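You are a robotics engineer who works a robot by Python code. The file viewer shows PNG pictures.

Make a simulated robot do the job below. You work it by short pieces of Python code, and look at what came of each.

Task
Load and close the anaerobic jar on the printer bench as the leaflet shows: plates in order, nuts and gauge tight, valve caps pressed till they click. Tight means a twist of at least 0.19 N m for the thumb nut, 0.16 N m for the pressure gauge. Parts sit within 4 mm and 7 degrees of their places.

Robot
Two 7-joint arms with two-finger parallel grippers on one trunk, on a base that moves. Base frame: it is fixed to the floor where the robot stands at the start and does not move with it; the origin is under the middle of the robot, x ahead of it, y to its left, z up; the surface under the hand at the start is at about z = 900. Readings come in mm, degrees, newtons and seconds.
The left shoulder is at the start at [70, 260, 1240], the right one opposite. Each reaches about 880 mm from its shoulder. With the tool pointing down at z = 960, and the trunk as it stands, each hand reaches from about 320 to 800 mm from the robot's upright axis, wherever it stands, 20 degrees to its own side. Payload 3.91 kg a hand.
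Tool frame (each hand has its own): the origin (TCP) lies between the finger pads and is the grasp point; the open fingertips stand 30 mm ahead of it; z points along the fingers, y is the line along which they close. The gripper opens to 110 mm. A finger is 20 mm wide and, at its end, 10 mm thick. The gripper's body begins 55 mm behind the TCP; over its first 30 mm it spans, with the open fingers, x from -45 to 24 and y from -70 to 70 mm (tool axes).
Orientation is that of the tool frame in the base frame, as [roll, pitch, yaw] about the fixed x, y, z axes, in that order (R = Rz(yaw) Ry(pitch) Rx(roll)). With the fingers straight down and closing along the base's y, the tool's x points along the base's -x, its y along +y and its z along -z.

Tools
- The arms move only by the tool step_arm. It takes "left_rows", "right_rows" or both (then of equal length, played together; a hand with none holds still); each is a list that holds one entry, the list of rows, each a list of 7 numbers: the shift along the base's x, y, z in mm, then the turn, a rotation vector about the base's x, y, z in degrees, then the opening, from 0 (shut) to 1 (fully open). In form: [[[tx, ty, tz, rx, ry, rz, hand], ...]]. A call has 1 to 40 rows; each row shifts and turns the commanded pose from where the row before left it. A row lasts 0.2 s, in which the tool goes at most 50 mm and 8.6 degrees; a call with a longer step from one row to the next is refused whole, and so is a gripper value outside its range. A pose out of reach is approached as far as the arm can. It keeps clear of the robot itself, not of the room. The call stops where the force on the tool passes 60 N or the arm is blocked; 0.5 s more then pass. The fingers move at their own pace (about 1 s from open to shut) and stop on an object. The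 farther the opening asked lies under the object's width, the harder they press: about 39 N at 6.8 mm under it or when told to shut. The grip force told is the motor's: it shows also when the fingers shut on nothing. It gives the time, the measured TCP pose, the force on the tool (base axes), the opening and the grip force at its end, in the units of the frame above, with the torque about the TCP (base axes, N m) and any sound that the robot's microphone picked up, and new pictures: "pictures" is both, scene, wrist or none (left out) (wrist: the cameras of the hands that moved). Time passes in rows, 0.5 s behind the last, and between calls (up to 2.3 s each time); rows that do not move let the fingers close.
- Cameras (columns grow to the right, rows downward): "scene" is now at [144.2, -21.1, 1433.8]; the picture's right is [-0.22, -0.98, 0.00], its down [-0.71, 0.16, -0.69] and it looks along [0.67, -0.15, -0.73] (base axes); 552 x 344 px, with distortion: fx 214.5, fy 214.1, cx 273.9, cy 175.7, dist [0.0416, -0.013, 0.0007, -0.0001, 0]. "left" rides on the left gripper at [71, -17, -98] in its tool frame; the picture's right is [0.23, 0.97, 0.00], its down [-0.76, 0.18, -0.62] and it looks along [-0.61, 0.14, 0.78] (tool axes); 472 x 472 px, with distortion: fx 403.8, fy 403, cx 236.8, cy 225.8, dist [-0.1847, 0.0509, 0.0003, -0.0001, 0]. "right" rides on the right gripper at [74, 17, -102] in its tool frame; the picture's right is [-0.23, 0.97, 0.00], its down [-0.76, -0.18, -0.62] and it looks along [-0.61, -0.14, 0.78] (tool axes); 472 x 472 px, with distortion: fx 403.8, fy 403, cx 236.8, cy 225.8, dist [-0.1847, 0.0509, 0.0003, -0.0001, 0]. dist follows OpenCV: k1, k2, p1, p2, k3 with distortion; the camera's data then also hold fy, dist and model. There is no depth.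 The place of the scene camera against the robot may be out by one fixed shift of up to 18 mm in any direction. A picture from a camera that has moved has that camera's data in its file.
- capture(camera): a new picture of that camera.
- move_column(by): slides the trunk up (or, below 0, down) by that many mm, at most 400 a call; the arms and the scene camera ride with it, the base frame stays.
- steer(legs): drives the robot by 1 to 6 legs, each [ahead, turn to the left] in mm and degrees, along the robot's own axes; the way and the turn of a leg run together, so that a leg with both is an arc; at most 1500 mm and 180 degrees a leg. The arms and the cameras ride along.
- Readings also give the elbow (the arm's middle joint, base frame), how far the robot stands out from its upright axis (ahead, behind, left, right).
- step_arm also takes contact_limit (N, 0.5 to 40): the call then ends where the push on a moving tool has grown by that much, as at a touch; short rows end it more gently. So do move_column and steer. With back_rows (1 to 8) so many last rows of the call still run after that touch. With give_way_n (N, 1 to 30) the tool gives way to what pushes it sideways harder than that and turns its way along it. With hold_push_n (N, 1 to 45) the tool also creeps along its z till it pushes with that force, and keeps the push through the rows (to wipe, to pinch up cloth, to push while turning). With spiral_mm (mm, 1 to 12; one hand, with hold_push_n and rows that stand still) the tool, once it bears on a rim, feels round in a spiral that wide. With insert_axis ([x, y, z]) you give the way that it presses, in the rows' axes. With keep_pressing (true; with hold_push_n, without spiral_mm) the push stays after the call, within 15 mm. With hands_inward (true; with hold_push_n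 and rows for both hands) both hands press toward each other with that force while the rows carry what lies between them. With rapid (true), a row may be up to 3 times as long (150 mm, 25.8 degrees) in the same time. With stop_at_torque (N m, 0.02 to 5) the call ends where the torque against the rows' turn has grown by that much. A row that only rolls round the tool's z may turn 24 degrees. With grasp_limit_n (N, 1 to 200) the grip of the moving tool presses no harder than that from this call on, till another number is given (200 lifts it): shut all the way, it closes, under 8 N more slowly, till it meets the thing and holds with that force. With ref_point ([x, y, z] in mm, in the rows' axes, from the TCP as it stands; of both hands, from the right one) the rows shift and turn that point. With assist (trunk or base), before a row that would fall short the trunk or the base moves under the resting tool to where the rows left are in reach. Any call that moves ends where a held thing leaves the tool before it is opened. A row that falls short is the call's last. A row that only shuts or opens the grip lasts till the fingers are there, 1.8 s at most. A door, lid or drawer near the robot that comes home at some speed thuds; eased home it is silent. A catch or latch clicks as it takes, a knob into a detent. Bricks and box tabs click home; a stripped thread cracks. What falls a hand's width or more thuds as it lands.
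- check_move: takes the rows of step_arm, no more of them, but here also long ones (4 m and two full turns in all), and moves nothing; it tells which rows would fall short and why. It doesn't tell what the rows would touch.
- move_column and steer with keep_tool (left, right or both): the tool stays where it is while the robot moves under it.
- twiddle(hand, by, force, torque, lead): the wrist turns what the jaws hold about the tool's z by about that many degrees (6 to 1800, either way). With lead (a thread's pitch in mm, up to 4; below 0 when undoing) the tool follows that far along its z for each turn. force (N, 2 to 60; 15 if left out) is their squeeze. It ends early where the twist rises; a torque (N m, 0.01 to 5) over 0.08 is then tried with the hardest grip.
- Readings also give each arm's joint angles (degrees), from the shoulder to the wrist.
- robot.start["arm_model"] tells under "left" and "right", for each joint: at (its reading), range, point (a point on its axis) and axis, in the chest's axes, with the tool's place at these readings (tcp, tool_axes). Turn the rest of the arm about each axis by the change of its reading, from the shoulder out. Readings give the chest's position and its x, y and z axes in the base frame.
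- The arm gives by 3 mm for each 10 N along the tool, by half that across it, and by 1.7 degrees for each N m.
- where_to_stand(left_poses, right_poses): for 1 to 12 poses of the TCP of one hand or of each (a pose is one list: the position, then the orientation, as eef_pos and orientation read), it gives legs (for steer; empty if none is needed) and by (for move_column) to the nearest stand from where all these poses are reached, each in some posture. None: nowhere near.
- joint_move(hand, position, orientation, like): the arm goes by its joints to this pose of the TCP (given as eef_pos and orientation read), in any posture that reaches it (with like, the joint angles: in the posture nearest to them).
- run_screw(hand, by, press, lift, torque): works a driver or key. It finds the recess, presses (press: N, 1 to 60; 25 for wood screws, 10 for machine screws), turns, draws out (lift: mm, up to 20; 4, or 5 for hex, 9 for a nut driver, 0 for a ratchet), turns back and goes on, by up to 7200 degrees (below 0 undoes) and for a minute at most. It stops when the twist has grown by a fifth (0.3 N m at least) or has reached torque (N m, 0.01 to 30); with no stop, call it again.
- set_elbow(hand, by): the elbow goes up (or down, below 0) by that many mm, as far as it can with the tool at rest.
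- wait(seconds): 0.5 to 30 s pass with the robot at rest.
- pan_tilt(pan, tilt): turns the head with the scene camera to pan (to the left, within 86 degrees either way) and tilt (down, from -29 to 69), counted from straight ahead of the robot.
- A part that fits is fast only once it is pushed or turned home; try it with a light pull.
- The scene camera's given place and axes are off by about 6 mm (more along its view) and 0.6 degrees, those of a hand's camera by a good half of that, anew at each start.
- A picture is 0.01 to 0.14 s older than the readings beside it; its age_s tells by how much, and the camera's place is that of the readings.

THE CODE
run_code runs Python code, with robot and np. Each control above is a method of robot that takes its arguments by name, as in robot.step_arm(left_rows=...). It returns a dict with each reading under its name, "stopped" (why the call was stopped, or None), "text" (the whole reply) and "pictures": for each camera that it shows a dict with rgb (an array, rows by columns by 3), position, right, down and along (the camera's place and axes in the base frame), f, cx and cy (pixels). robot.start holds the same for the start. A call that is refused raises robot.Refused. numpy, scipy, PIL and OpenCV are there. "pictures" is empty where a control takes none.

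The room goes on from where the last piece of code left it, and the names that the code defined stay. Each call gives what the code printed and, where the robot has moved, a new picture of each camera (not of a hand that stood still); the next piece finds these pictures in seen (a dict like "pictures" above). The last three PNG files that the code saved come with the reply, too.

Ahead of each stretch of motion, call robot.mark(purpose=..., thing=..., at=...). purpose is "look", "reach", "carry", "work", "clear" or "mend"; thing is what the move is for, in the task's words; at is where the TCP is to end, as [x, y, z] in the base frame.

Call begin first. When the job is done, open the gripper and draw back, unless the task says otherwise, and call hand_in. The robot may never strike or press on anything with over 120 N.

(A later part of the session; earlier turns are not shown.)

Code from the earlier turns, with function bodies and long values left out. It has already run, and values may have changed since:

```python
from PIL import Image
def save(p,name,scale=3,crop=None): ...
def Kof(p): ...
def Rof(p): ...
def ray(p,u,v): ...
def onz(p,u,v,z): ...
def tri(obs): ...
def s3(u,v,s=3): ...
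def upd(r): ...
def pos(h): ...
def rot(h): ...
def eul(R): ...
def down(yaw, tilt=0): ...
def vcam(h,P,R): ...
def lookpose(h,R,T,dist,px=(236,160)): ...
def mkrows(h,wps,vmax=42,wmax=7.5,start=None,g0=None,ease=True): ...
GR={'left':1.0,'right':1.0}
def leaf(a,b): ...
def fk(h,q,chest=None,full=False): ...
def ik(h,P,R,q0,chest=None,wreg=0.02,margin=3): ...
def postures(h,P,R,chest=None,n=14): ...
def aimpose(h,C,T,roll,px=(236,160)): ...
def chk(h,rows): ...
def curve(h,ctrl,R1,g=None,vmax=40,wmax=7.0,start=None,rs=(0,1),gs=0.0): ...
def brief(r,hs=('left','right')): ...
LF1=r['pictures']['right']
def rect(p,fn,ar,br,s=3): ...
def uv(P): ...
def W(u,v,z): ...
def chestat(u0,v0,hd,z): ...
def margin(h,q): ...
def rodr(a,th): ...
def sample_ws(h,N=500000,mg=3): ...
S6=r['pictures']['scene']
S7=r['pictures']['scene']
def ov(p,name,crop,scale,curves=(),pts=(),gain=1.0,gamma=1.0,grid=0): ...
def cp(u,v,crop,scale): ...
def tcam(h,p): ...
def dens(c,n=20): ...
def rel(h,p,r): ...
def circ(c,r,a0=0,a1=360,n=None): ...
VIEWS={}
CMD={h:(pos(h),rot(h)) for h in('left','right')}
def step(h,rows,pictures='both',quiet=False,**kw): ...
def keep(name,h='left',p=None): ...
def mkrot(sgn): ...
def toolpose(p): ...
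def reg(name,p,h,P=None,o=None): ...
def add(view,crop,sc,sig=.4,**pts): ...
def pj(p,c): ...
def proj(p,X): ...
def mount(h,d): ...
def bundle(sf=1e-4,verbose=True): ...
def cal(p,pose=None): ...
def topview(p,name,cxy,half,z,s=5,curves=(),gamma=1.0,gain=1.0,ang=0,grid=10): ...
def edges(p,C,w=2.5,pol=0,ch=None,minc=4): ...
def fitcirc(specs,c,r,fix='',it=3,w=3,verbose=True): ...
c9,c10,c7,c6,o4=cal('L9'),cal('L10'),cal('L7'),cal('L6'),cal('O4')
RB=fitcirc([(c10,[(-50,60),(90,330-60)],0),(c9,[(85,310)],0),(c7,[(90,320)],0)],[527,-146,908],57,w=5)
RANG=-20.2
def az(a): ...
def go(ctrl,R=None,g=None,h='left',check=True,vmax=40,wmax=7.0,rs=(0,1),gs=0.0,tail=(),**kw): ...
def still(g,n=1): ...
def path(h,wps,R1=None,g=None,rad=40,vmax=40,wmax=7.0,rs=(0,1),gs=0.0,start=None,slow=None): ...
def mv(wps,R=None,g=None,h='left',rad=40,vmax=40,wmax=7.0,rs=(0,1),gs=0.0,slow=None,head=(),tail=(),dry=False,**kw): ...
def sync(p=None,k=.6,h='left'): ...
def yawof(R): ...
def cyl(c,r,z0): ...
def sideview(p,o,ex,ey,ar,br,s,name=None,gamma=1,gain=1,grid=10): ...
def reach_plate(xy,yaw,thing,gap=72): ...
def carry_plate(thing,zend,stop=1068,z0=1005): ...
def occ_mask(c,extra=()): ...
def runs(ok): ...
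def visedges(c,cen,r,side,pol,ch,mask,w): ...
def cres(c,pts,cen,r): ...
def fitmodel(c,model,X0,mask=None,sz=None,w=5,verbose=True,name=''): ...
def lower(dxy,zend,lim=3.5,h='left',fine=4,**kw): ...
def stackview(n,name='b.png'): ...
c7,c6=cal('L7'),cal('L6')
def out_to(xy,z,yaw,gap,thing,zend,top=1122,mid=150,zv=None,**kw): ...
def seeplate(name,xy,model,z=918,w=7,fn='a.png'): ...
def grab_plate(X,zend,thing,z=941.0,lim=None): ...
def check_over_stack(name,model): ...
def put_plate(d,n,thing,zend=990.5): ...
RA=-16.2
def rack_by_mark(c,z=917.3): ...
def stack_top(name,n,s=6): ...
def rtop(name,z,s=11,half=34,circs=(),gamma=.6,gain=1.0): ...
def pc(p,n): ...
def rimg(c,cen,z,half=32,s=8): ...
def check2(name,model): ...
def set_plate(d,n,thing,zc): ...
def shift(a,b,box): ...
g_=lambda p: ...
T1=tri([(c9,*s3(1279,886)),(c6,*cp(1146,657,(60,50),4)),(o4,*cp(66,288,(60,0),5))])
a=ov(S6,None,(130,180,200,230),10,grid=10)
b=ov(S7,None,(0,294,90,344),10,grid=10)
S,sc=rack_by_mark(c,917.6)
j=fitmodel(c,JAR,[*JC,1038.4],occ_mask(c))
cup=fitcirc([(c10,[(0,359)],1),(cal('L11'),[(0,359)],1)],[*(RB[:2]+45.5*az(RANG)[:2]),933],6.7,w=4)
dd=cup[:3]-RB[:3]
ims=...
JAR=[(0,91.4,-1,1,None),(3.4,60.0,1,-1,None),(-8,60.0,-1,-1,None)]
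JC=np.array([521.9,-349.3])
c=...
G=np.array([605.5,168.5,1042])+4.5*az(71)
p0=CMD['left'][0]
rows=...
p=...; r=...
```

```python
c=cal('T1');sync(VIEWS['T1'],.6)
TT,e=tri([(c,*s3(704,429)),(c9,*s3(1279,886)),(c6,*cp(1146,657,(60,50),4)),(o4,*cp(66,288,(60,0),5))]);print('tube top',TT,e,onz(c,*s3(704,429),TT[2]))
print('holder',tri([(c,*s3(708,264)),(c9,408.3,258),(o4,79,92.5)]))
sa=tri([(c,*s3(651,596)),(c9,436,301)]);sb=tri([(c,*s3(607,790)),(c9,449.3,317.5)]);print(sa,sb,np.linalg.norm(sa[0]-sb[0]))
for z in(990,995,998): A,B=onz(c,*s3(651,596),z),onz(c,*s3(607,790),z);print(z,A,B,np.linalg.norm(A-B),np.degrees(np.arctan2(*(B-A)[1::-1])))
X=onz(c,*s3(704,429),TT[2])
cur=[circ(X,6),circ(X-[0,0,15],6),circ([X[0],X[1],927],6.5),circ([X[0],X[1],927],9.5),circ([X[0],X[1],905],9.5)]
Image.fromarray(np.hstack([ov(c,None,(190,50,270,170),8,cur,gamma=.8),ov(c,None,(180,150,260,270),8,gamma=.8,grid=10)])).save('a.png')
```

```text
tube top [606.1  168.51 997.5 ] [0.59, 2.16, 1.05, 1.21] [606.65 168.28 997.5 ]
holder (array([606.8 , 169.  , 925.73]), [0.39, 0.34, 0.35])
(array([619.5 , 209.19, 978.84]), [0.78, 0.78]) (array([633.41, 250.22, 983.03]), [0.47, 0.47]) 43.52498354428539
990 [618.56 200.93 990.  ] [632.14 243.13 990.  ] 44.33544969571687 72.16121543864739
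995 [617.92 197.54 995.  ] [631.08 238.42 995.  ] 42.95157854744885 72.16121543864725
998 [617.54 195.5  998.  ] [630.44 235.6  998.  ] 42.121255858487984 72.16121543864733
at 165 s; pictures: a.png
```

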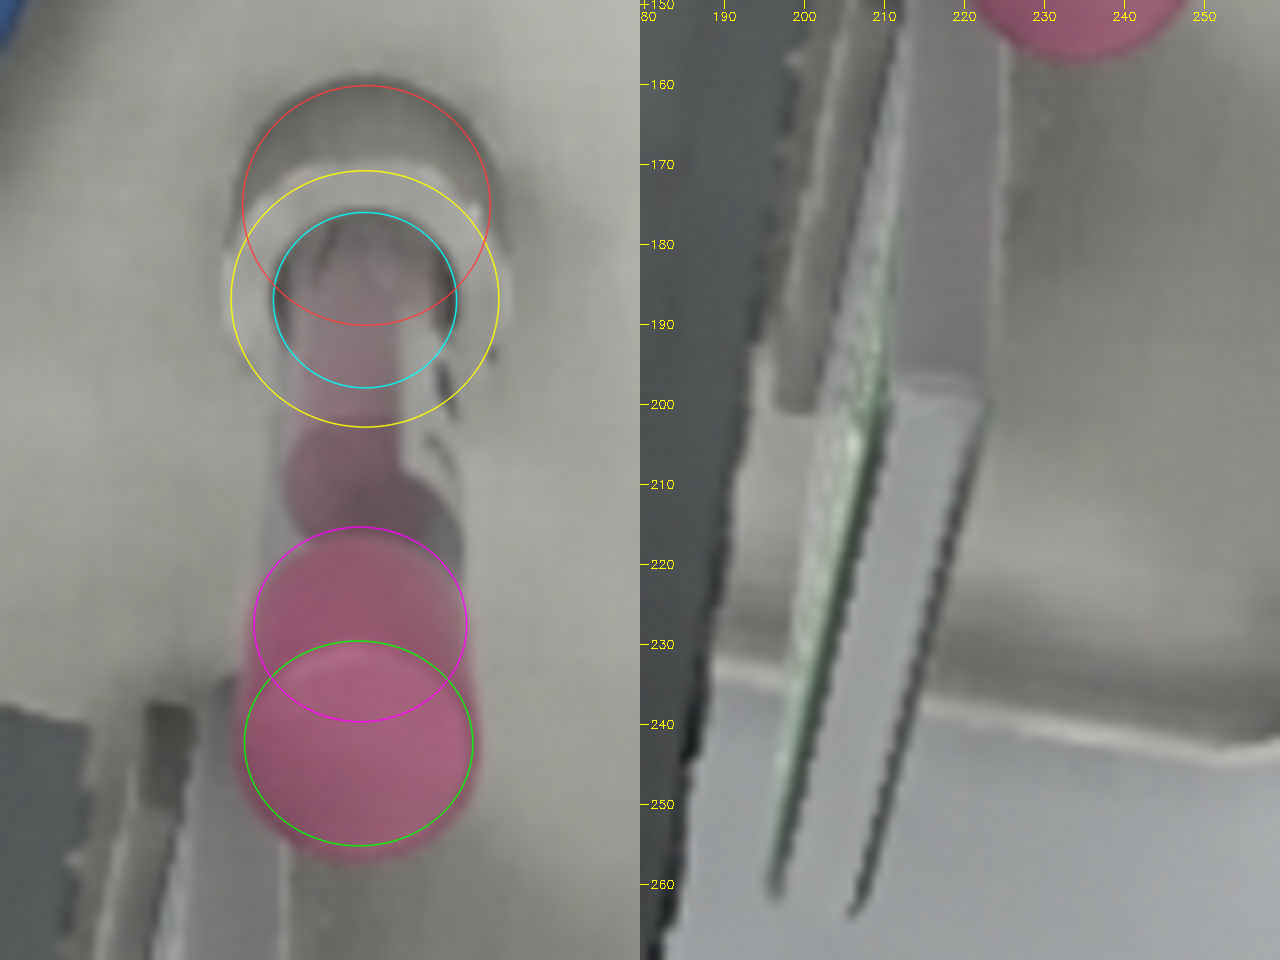

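```python
TB=np.array([606.7,168.6,997.5]);G=np.array([TB[0],TB[1],1012.0])+4.5*az(71.3)
robot.mark(purpose='reach',thing='indicator tube',at=G.tolist())
r=mv([G+[0,0,15],G],None,g=24/110,rad=10,vmax=12,pictures=None)
r=step('left',still(0),grasp_limit_n=16)
p=keep('T2',p=r['pictures']['left']);sync(p,.6);save(p,'a.png',6,(150,40,330,220))
RC=np.array([*JC,0])-.35*az(RA);CUP=RC-45.3*az(RA+90);print(CUP)
if 9<r['left_finger_gap']<15:
    p0=CMD['left'][0];E=CUP+4.5*az(RA+90)
    robot.mark(purpose='carry',thing='indicator tube',at=[E[0],E[1],1025])
    rows=mv([[p0[0],p0[1],1054],[p0[0]+5,p0[1]-120,1100],[590,-160,1200],[E[0],E[1],1200],[E[0],E[1],1160]],down(RA+90),rad=[12,60,60,30],slow=(35,15,10),dry=True)
```

```text
t=165.7 stopped=None
 left: pos [607.0, 171.6, 1011.0] ori [-179.8, 0.0, -108.9] F [0.1, -0.2, 0.0] T [0.0, 0.0, 0.04] gap 23.6 gf 0.0 q [92.8, 96.3, -119.1, 132.7, -70.0, -17.9, -122.4]
 chest [94.9, -37.7, 1376.1] base [95.4, -36.1, -43.1]
  >> left joints allow a turn about the tool's z of: [50.0, -290.0]
  cmd [ 608.14  172.86 1012.  ] meas-cmd [-1.14 -1.26 -1.  ] rot [-0.01 -0.12 -0.12]
t=166.9 stopped=None
 left: pos [606.6, 173.3, 1011.1] ori [-179.8, -0.2, -108.5] F [0.3, 0.1, 0.5] T [0.02, 0.0, 0.03] gap 11.9 gf 15.5 q [92.6, 96.3, -119.1, 132.6, -69.9, -17.9, -122.1]
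 chest [94.9, -37.5, 1376.1] base [95.4, -36.1, -43.1]
  >> left joints allow a turn about the tool's z of: [50.0, -290.0]
  cmd [ 608.14  172.86 1012.  ] meas-cmd [-1.54  0.44 -0.9 ] rot [-0.2  -0.06  0.28]
[ 508.93 -392.7     0.  ]
22 every row is in reach
at 167 s; pictures: scene, left, a.png
```

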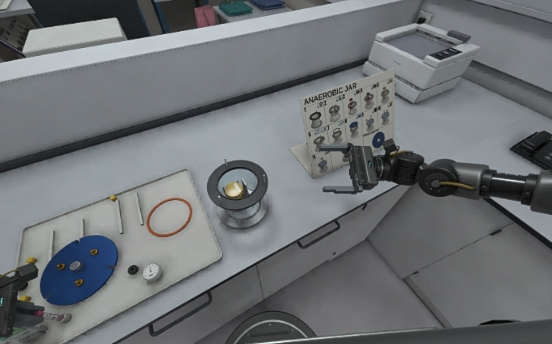

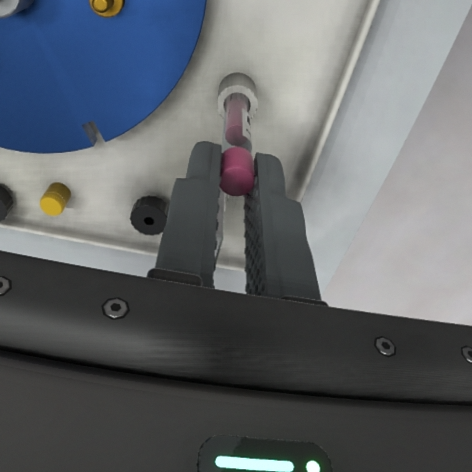

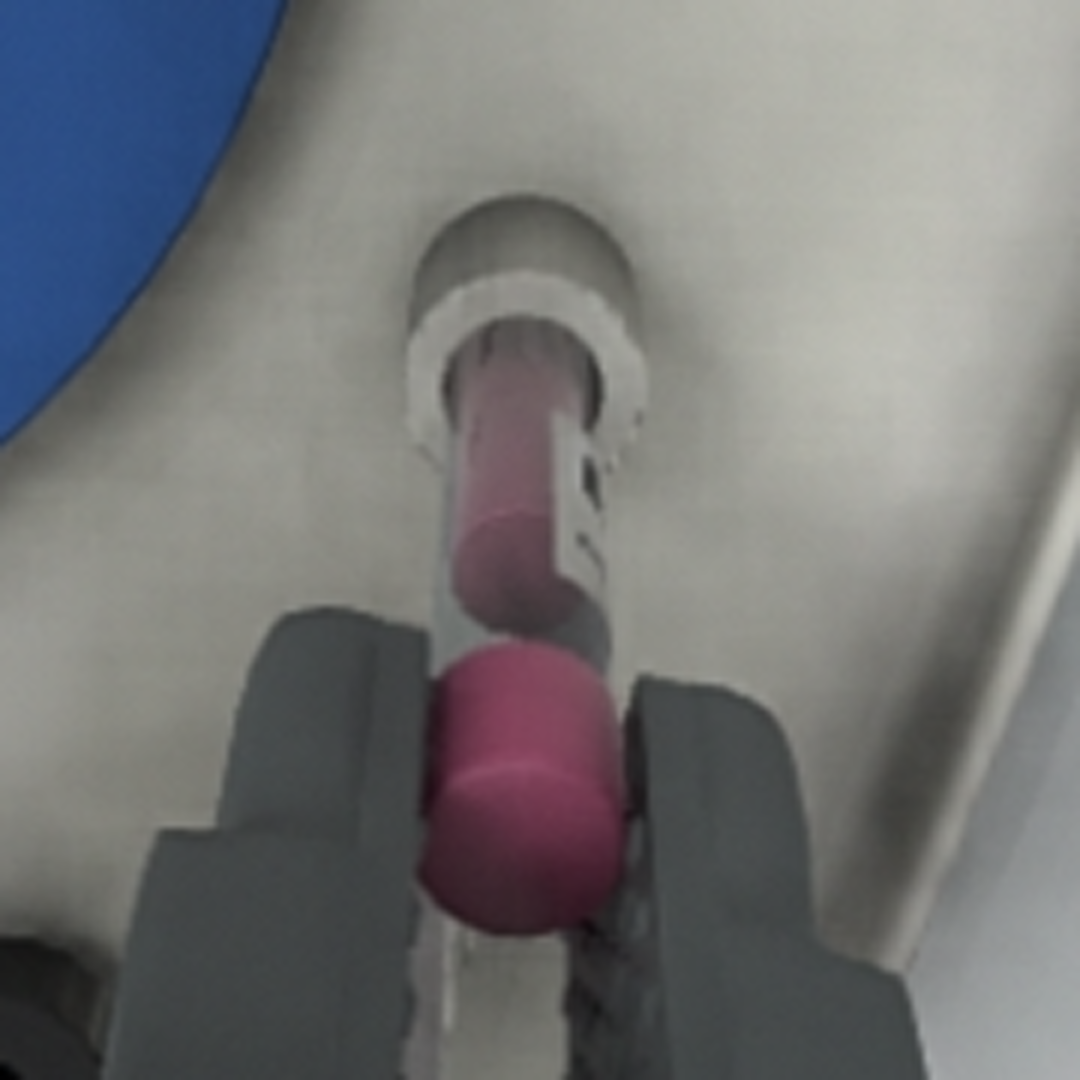

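```python
r=step('left',rows)
p=keep('T3',p=r['pictures']['left']);keep('OT3','right');sync(p,.6)
c=cal('T3');P,R=c['tcp'];j=fitmodel(c,JAR,[*JC,1040],occ_mask(c));print(P)
tip=P+R.apply([4.5,0,107]);cur=[circ(tip,5.5),circ(tip+[0,0,93],6.3),dens([tip,tip+[0,0,93]])]
o=cal('OT3');q=proj(o,tip)[0]
Image.fromarray(np.hstack([ov(c,None,(180,40,300,220),6,cur[:2],gamma=.7),ov(o,None,(q[0]-40,q[1]-100,q[0]+40,q[1]+35),8,cur,gamma=.8)])).save('a.png')
```

```text
t=171.8 stopped=None
 left: pos [510.4, -388.1, 1159.6] ori [180.0, 0.0, -106.4] F [0.0, -0.1, 0.0] T [0.01, 0.0, 0.01] gap 11.9 gf 15.3 q [110.2, -0.1, -115.1, 84.4, -66.9, 22.6, -68.6]
 chest [94.6, -38.0, 1375.7] base [95.4, -36.1, -43.1]
  >> left joints allow a turn about the tool's z of: [120.0, -240.0]
  cmd [ 510.18 -388.38 1160.  ] meas-cmd [ 0.22  0.28 -0.4 ] rot [ 0.  -0.  -0.2]
 fit [ 521.88 -349.73 1040.94] n [95, 52, 70] med [0.11, -0.09, -0.21] mad 0.16
[ 509.3  -387.96 1159.28]
at 172 s; pictures: scene, left, a.png
```

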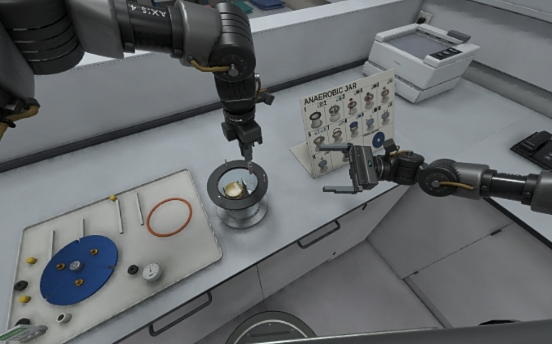

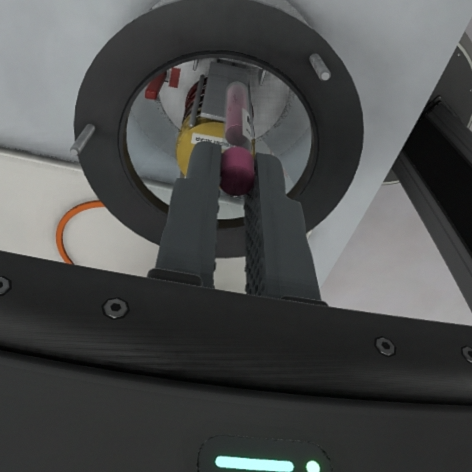

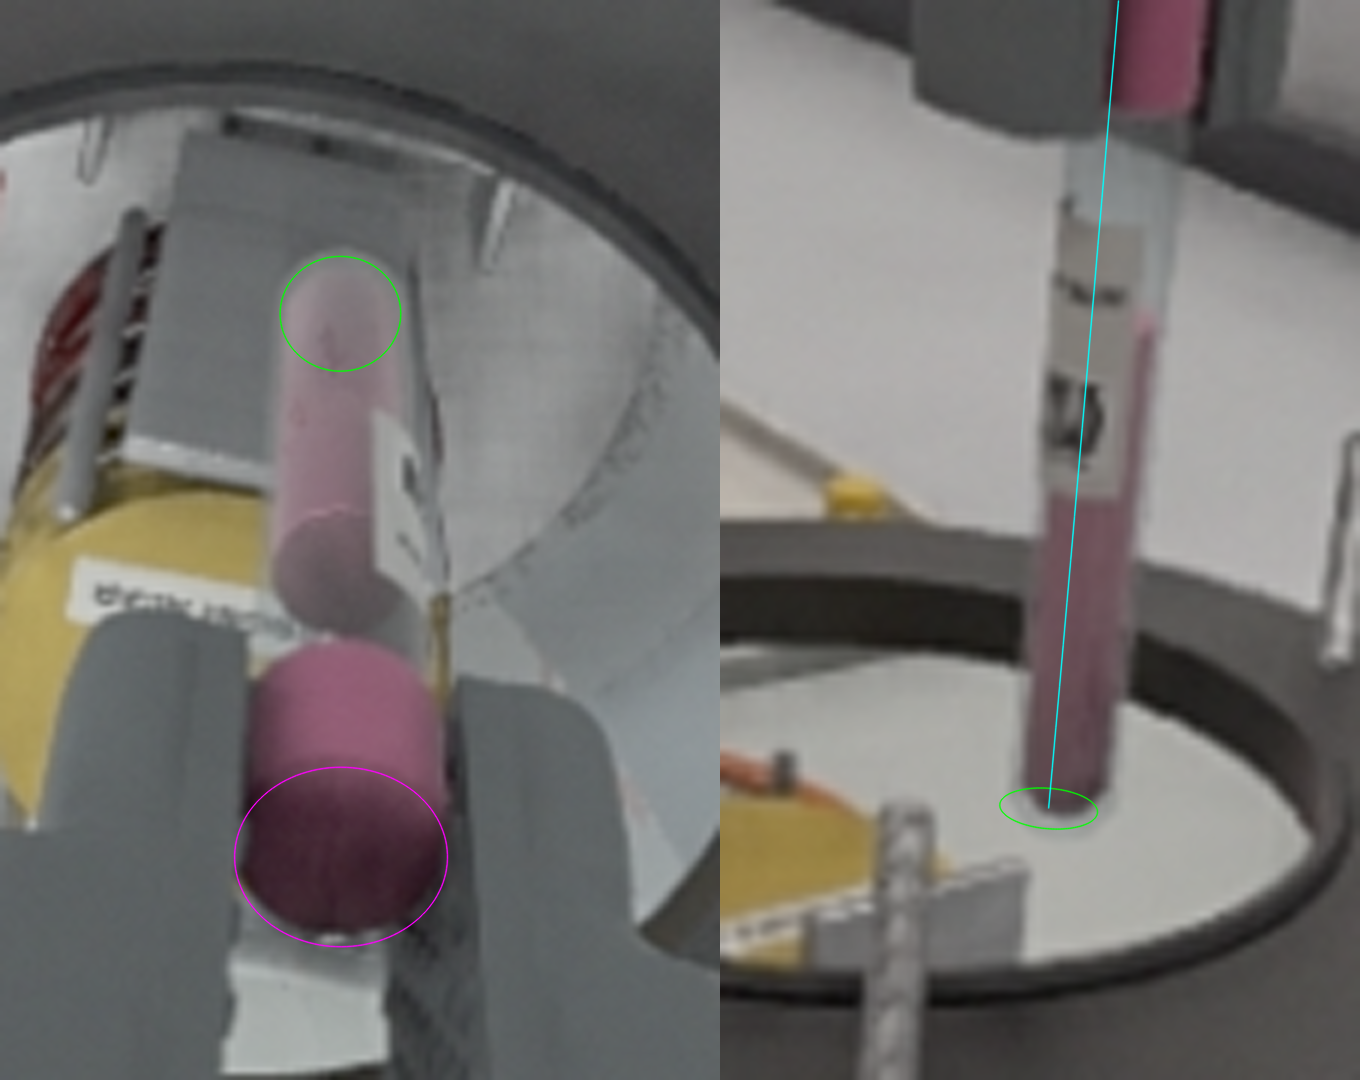

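```python
o=cal('OT3')
def bearing(o,u,v): _,d=ray(o,u,v);return np.degrees(np.arctan2(d[1],d[0]))
def brg(o,X): d=np.array(X)-o['position'];return np.degrees(np.arctan2(d[1],d[0]))
def fwd(o,a): return np.linalg.norm(CUP[:2]-o['position'][:2])*np.radians(a)
ov(o,'a.png',(245,195,295,255),16,[circ([*CUP[:2],945.6],6.5),circ([*CUP[:2],945.6],9.4)],gamma=.7,grid=5)
crop=(int(q[0]-40),int(q[1]-100));u,v=cp(1066-720,790,crop,8)
print('tip left of the model cup by',fwd(o,bearing(o,u,v)-brg(o,CUP)))
jo=fitmodel(o,JAR,[*JC,1040],None);print('jar left of its model by',fwd(o,brg(o,jo)-brg(o,[*JC,1040])))
print('tip by hand camera rel. to cup',tip[:2]+.5*az(RA-90)[:2]-(CUP[:2]+j[:2]-JC))
```

```text
tip left of the model cup by -0.7245373259910621
 fit [ 519.74 -351.73 1040.28] n [88, 77, 85] med [-0.06, 0.12, 0.17] mad 0.15
jar left of its model by -0.4561862869127872
tip by hand camera rel. to cup [-1.07  0.61]
at 172 s; pictures: a.png
```

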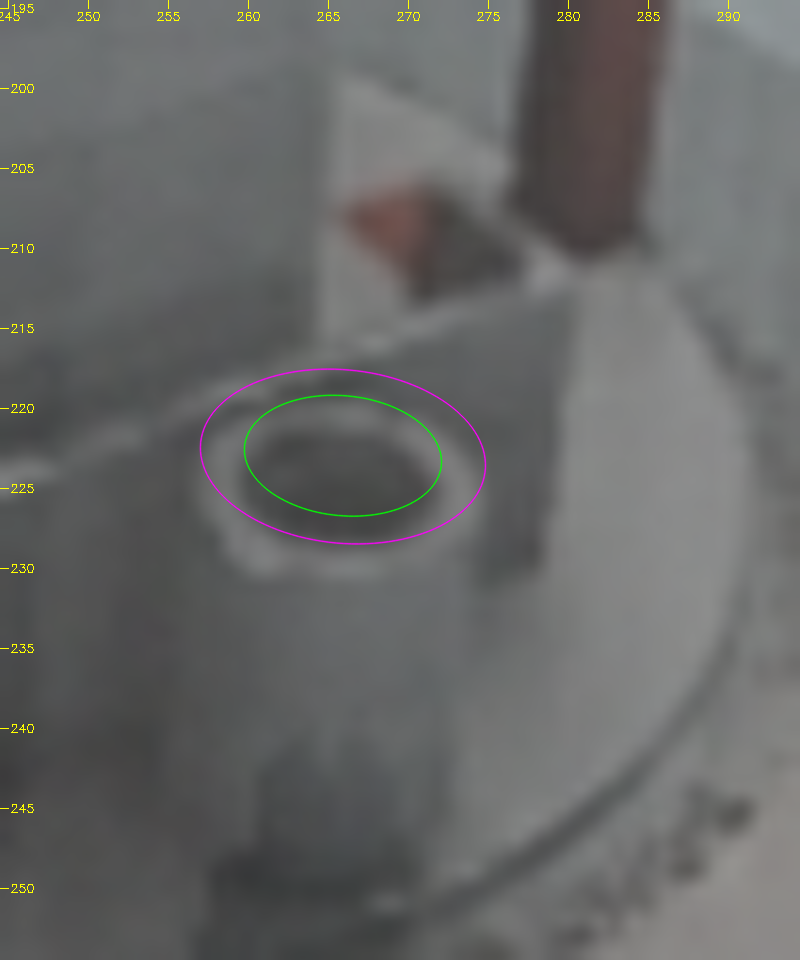

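```python
p0=CMD['left'][0];r=mv([[p0[0]+.3,p0[1],1058]],None,vmax=25,slow=(0,15,8))
p=keep('T4',p=r['pictures']['left']);keep('OT4','right');sync(p,.5)
c=cal('T4');P,R=c['tcp'];j=fitmodel(c,JAR,[*JC,1040],occ_mask(c));tip=P+R.apply([5,.2,107]);print('tip rel. cup',tip[:2]-(CUP[:2]+j[:2]-JC))
o=cal('OT4');Image.fromarray(np.hstack([ov(o,None,(245,170,295,240),14,gamma=.7,grid=5),ov(o,None,(245,170,295,240),14,[circ([*CUP[:2],943.6],6.5),dens([[*CUP[:2],943.6],[*CUP[:2],1000]])],gamma=.7,grid=5)])).save('a.png')
```

```text
t=173.4 stopped=None
 left: pos [511.0, -389.4, 1058.4] ori [180.0, 0.0, -106.4] F [-0.3, 0.2, 0.3] T [0.04, -0.01, 0.03] gap 11.9 gf 14.8 q [99.6, -1.7, -119.7, 80.5, -61.9, 14.3, -69.9]
 chest [94.9, -37.7, 1375.6] base [95.4, -36.1, -43.1]
  >> left joints allow a turn about the tool's z of: [120.0, -250.0]
  cmd [ 509.95 -388.13 1058.  ] meas-cmd [ 1.05 -1.27  0.4 ] rot [-0.08 -0.02 -0.1 ]
 fit [ 521.74 -349.85 1039.29] n [45, 42, 38] med [0.2, -0.09, -0.44] mad 0.24
tip rel. cup [ 0.08 -0.73]
at 173 s; pictures: scene, left, a.png
```

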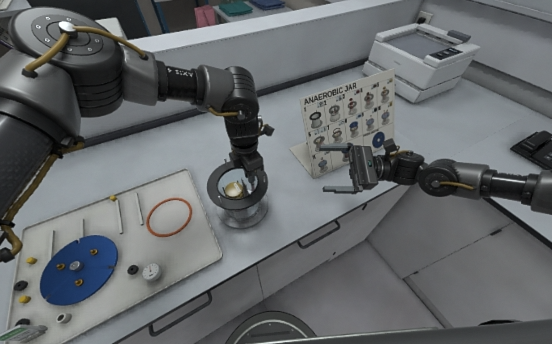

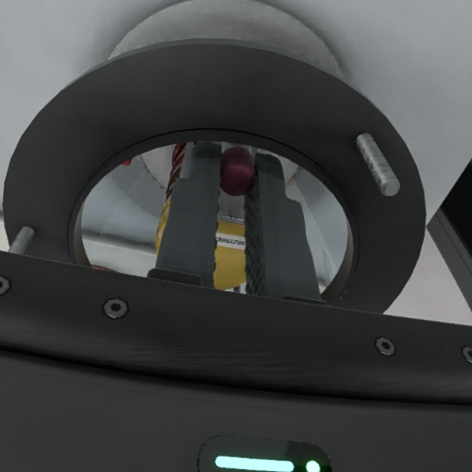

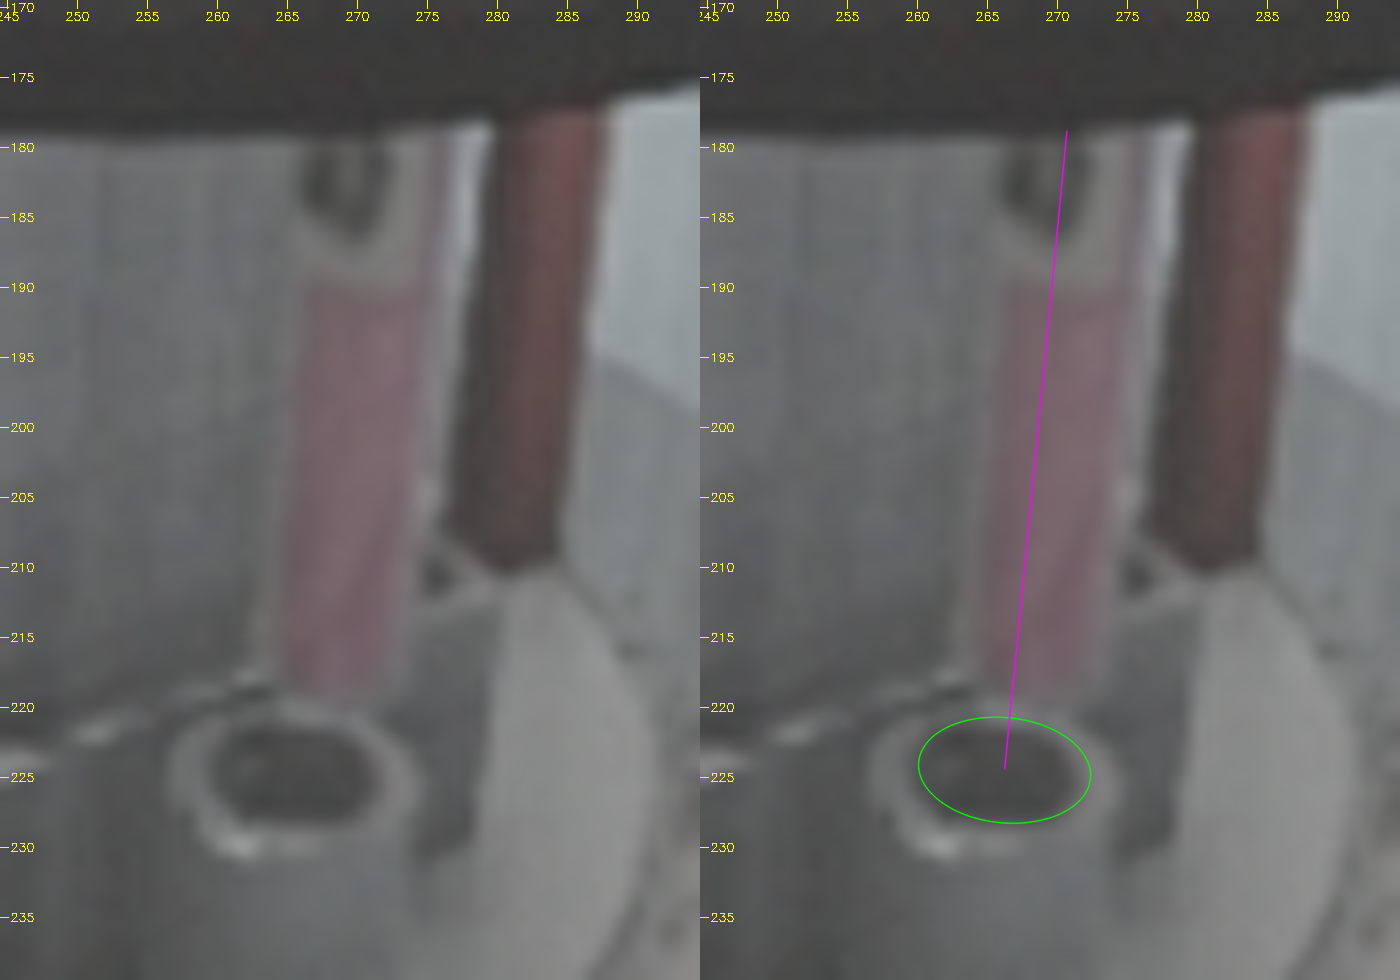

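```python
sh=-1.7*az(-55);g=GR['left']
rows=[[sh[0],sh[1],-1.5,0,0,0,g],[0,0,-2,0,0,0,g],[0,0,-2.5,0,0,0,g],[0,0,-3,0,0,0,g]]+[[0,0,-5,0,0,0,g]]*4+[[0,0,-2,0,0,0,g]]*4
r=step('left',rows,contact_limit=2.5)
p=keep('T5',p=r['pictures']['left']);keep('OT5','right');sync(p,1)
o=cal('OT5');ov(o,'a.png',(235,150,305,250),9,gamma=.7,grid=5)
```

```text
t=176.3 stopped=stopped in row 12 (left hand): the force on the tool changed by as much as was asked; the commanded pose now lies on the row's line, as far along as the tool got
 left: pos [508.8, -386.8, 1024.4] ori [180.0, 0.0, -106.4] F [0.3, 0.0, 1.0] T [0.04, 0.04, 0.01] gap 11.9 gf 15.1 q [96.0, -2.2, -121.2, 79.0, -60.1, 11.8, -70.6]
 chest [94.8, -37.8, 1375.6] base [95.4, -36.1, -43.1]
  >> left joints allow a turn about the tool's z of: [110.0, -250.0]
  >> stopped in row 12 (left hand): the force on the tool changed by as much as was asked; the commanded pose now lies on the row's line, as far along as the tool got
  cmd [ 509.28 -387.41 1021.16] meas-cmd [-0.48  0.61  3.24] rot [-0.1  -0.04 -0.05]
at 176 s; pictures: scene, left, a.png
```

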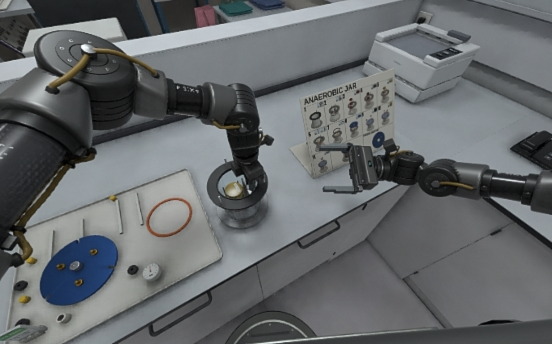

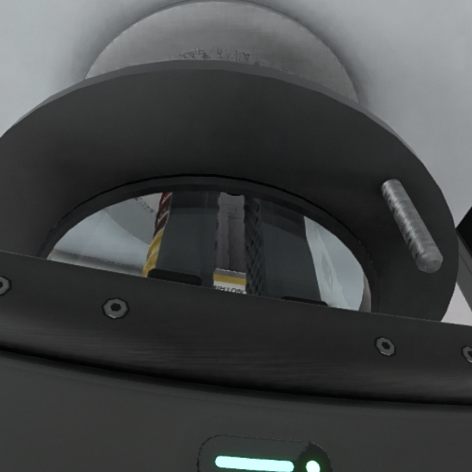

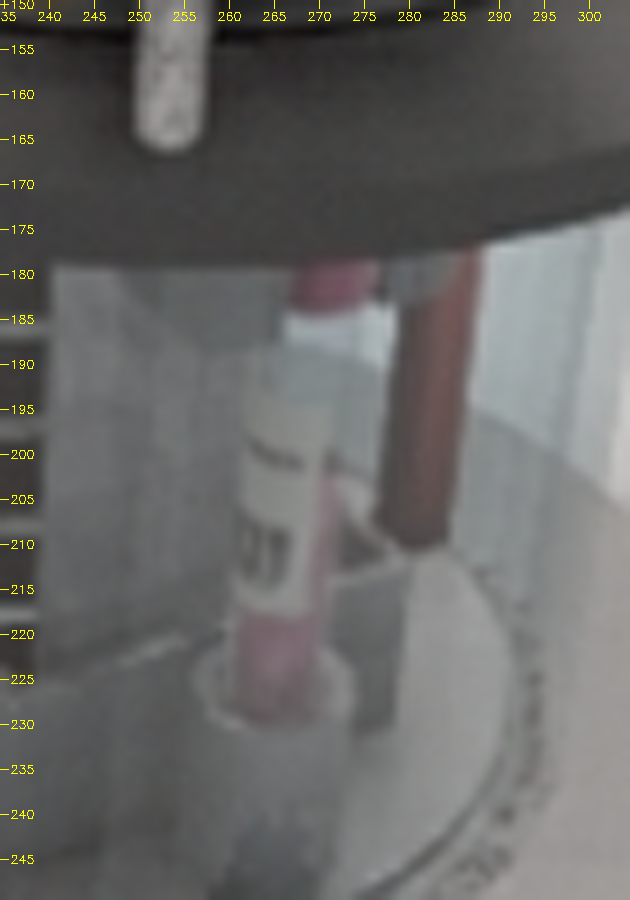

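```python
robot.mark(purpose='clear',thing='indicator tube',at=[509,-387,1120])
r=step('left',still(17.5/110),quiet=True,pictures=None)
p0=CMD['left'][0];G=np.array([626.6,230.3,1022])
robot.mark(purpose='reach',thing='gas sachet',at=[626.6,230.3,992])
wp=[[p0[0],p0[1],1122],[600,-100,1122],[640,190,1045],G]
rows=mv(wp,down(162),g=62/110,rad=[32,100,30],rs=(.2,.85),gs=.2,slow=(30,15,14),dry=True)
if 'every' in chk('left',rows):
    r=step('left',rows);p=keep('S1',p=r['pictures']['left']);save(p,'a.png',3)
    o=keep('OT6','right');ov(o,'b.png',(170,80,330,280),5,gamma=.7)
```

```text
23 every row is in reach
t=182.0 stopped=None
 left: pos [625.9, 231.8, 1022.8] ori [179.8, -0.1, -17.7] F [0.3, 0.2, 0.7] T [0.01, -0.02, 0.01] gap 61.7 gf 0.1 q [86.7, 105.8, -109.1, 126.6, -71.0, -12.3, -45.9]
 chest [94.9, -37.1, 1373.8] base [95.4, -36.1, -43.1]
  >> left joints allow a turn about the tool's z of: [120.0, -220.0]
  cmd [ 626.6  230.3 1022. ] meas-cmd [-0.7  1.5  0.8] rot [-0.22 -0.03  0.3 ]
at 182 s; pictures: scene, left, a.png, b.png
```

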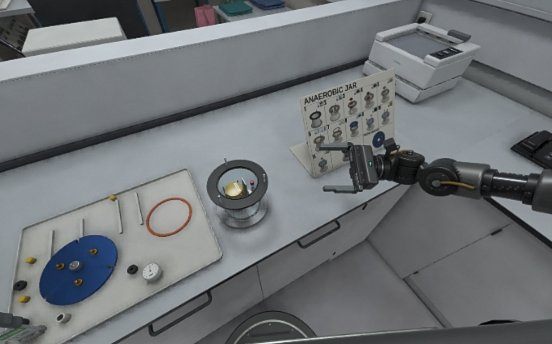

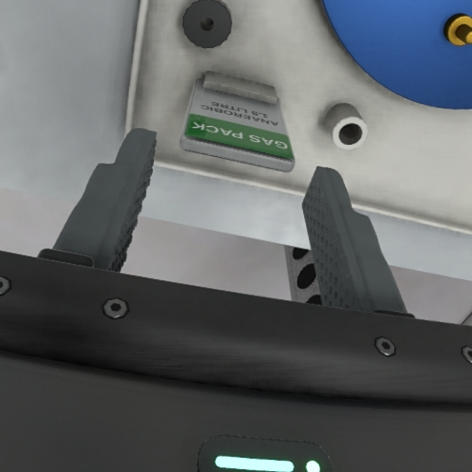

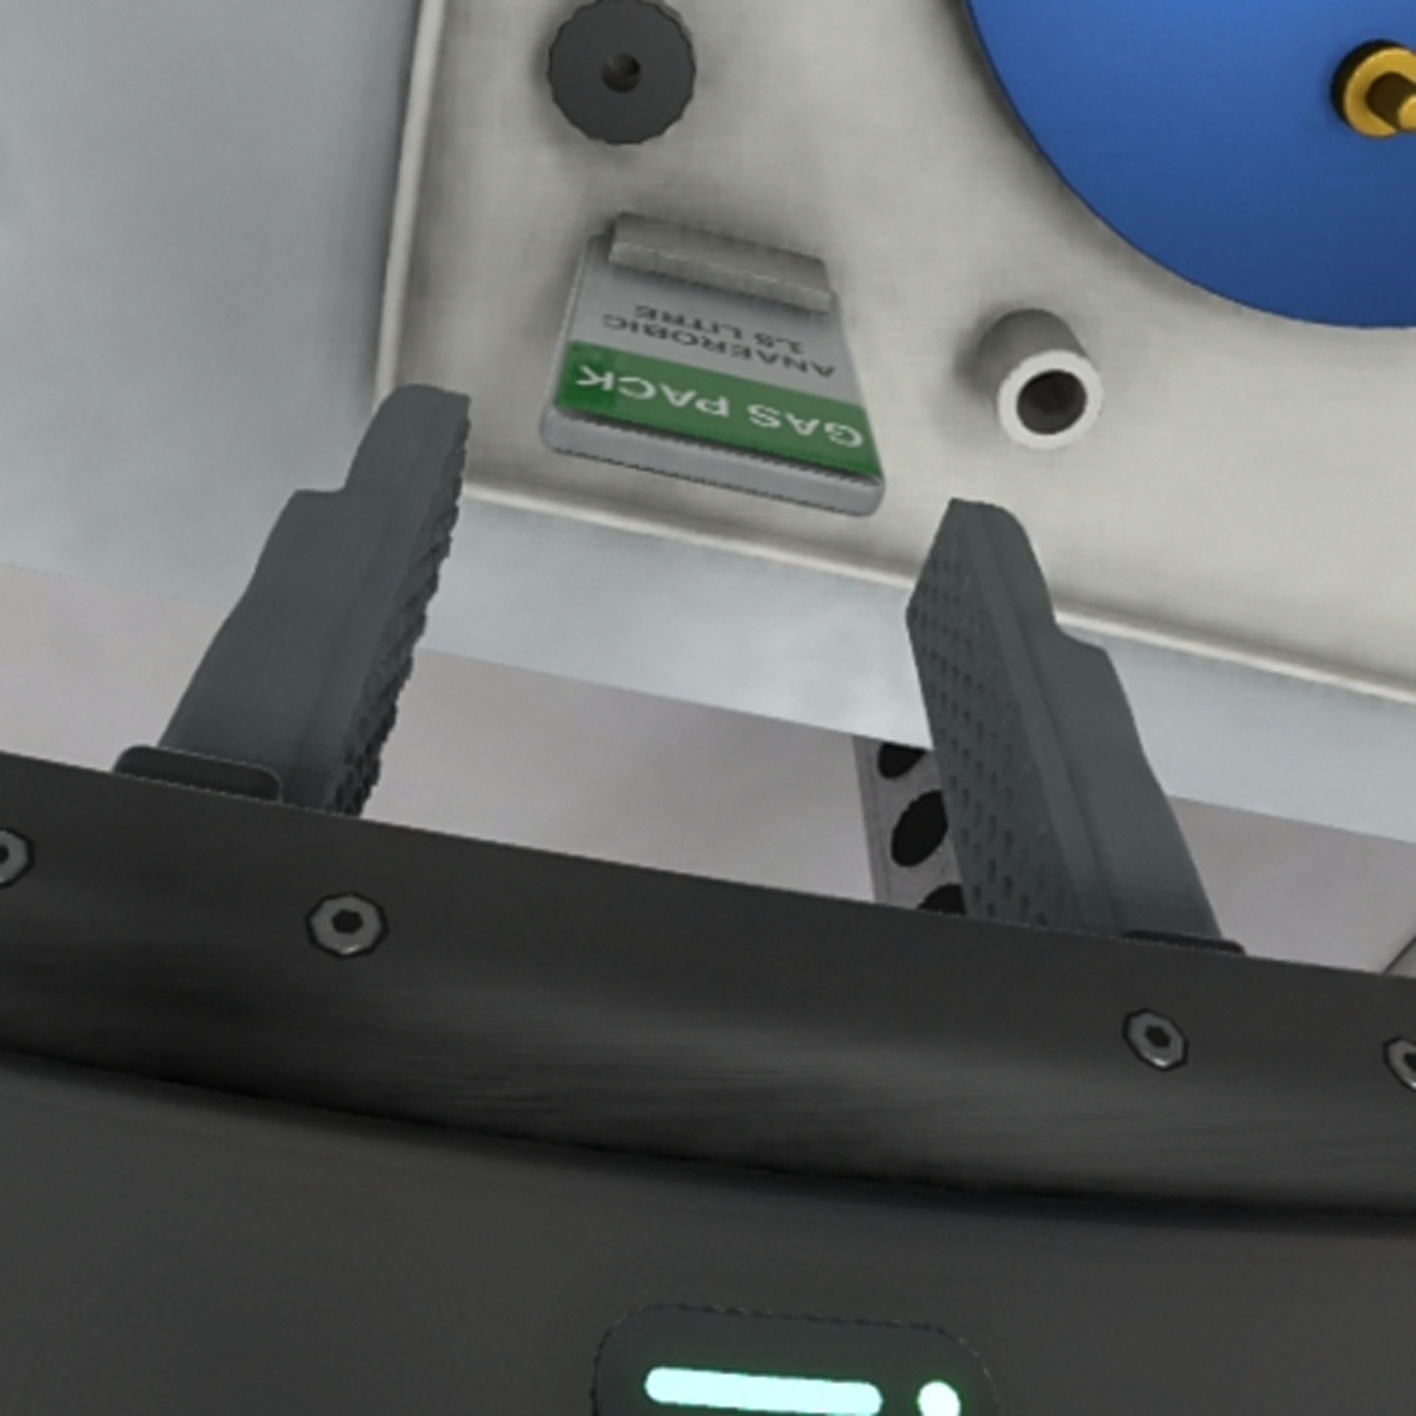

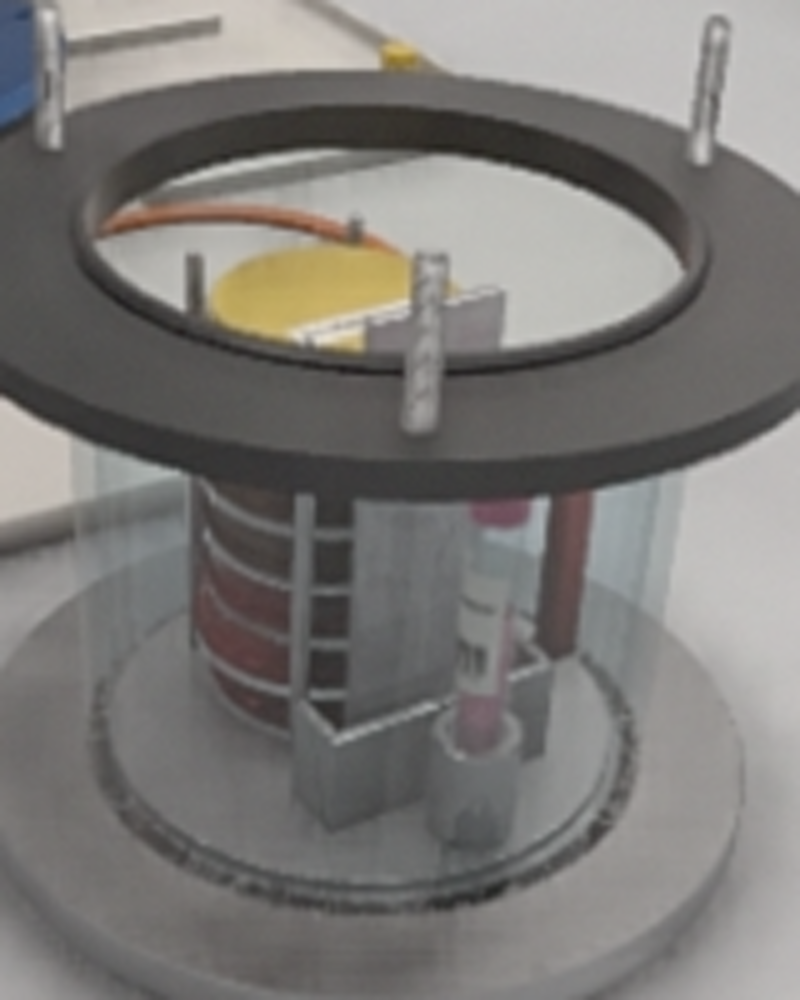

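```python
c=cal('S1');ct=cal('T1');sync(VIEWS['S1'],.6)
A=tri([(c,*s3(882,497)),(ct,*s3(651,596))]);B=tri([(c,*s3(543,432)),(ct,*s3(607,790))]);print(A,B)
zt=(A[0][2]+B[0][2])/2;A_,B_=onz(c,*s3(884,497),zt),onz(c,*s3(541,432),zt);SM=(A_+B_)/2;sa=np.degrees(np.arctan2(*(B_-A_)[1::-1]));print(SM,np.linalg.norm(A_-B_),sa,c['tcp'][0])
def box(cen,ang,w,t,z): return dens([np.array([cen[0],cen[1],z])+a*w/2*az(ang)+b*t/2*az(ang+90) for a,b in((1,1),(1,-1),(-1,-1),(-1,1),(1,1))])
a=ov(c,None,(165,55,310,185),6,[box(SM,sa,49,6,zt),box(SM,sa,49,6,904.5)],gamma=.8)
cs=cal('L15');b=topview(cs,None,np.array([529.2,-331.6])-44*az(RA+90)[:2],39,943.5,10,ang=RA,gamma=.7,grid=5)
Image.fromarray(np.hstack([a,b])).save('a.png')
print('nutB',onz(c,*s3(621,72),918))
```

```text
(array([619.72, 206.69, 981.39]), [0.09, 0.09]) (array([633.81, 252.55, 980.62]), [0.58, 0.58])
[626.53 229.73 981.  ] 48.88421863225138 73.40340421480597 [ 625.99  231.82 1022.58]
nutB [668.35 241.89 918.  ]
at 182 s; pictures: a.png
```

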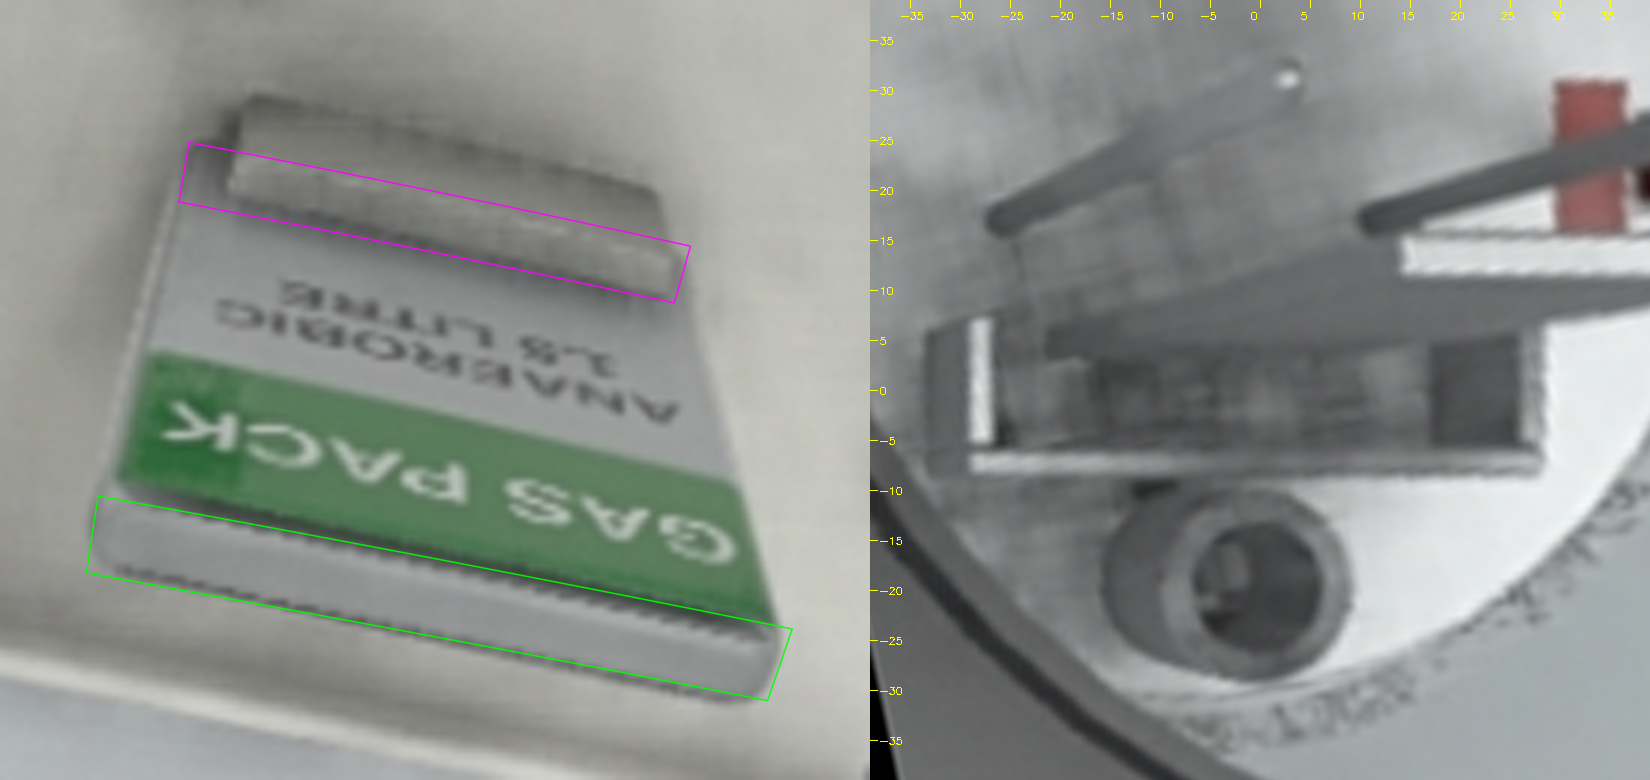

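```python
G=np.array([626.5,229.9,992.0])
r=mv([G+[0,0,15],G],down(163),g=58/110,rad=10,vmax=12,pictures=None)
r=step('left',still(0),grasp_limit_n=13)
p=keep('S2',p=r['pictures']['left']);sync(p,.6);zp=CMD['left'][0][2]
SL=RC-26.8*az(RA+90)
if 44<r['left_finger_gap']<52:
    p0=CMD['left'][0]
    robot.mark(purpose='carry',thing='gas sachet',at=[SL[0],SL[1],1005])
    r=mv([[p0[0],p0[1],1034],[p0[0]+5,p0[1]-130,1085],[590,-160,1182],[SL[0],SL[1],1182],[SL[0],SL[1],1132]],down(RA+90),rad=[12,60,60,30],rs=(.12,.85),slow=(35,15,10))
    p=keep('S3',p=r['pictures']['left']);keep('OS3','right');sync(p,.6)
    c=cal('S3');P,R=c['tcp'];j=fitmodel(c,JAR,[*JC,1040],occ_mask(c));S,sc=rack_by_mark(c,917.6);print(P,zp,S,sc)
    cur=[box(P,RA,48,6,P[2]-(zp-981)),box(P,RA,48,6,P[2]-(zp-904.5))]
    o=cal('OS3');qq=proj(o,P-[0,0,87])[0]
    Image.fromarray(np.hstack([ov(c,None,(150,40,330,220),5,cur,gamma=.7),ov(o,None,(qq[0]-50,qq[1]-110,qq[0]+50,qq[1]+40),6,cur,gamma=.8)])).save('a.png')
```

```text
t=183.7 stopped=None
 left: pos [628.1, 229.7, 991.2] ori [179.8, 0.0, -17.2] F [-0.4, 1.3, 0.8] T [0.0, -0.01, -0.01] gap 57.6 gf 0.1 q [82.7, 102.6, -114.9, 123.2, -61.4, -15.4, -47.7]
 chest [96.6, -37.4, 1376.4] base [95.4, -36.1, -43.1]
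  >> left joints allow a turn about the tool's z of: [120.0, -220.0]
  cmd [626.5 229.9 992. ] meas-cmd [ 1.6 -0.2 -0.8] rot [-0.19  0.06 -0.2 ]
t=184.9 stopped=None
 left: pos [626.2, 229.9, 991.0] ori [179.8, 0.1, -17.2] F [-0.4, 0.4, -0.2] T [-0.03, -0.01, 0.0] gap 49.6 gf 10.6 q [82.7, 102.6, -114.7, 123.2, -61.6, -15.2, -47.7]
 chest [96.6, -37.5, 1376.4] base [95.4, -36.1, -43.1]
  >> left joints allow a turn about the tool's z of: [120.0, -220.0]
  cmd [626.5 229.9 992. ] meas-cmd [-0.3  0.  -1. ] rot [-0.16  0.15 -0.2 ]
t=190.7 stopped=None
 left: pos [514.3, -374.7, 1131.6] ori [-179.7, -0.1, -106.0] F [0.4, 0.2, 0.6] T [-0.03, 0.01, -0.01] gap 49.6 gf 10.4 q [106.9, 2.0, -115.5, 87.5, -65.9, 17.7, -67.1]
 chest [95.9, -37.6, 1377.8] base [95.4, -36.2, -43.1]
  >> left joints allow a turn about the tool's z of: [120.0, -240.0]
  cmd [ 514.09 -374.94 1132.  ] meas-cmd [ 0.21  0.24 -0.4 ] rot [-0.18 -0.26  0.2 ]
 fit [ 521.67 -349.8  1040.43] n [101, 49, 76] med [0.11, -0.14, -0.19] mad 0.15
[ 513.97 -375.36 1131.88] 991.9490743683618 [ 526.02 -331.6 ] 0.9138819
at 191 s; pictures: scene, left, a.png
```

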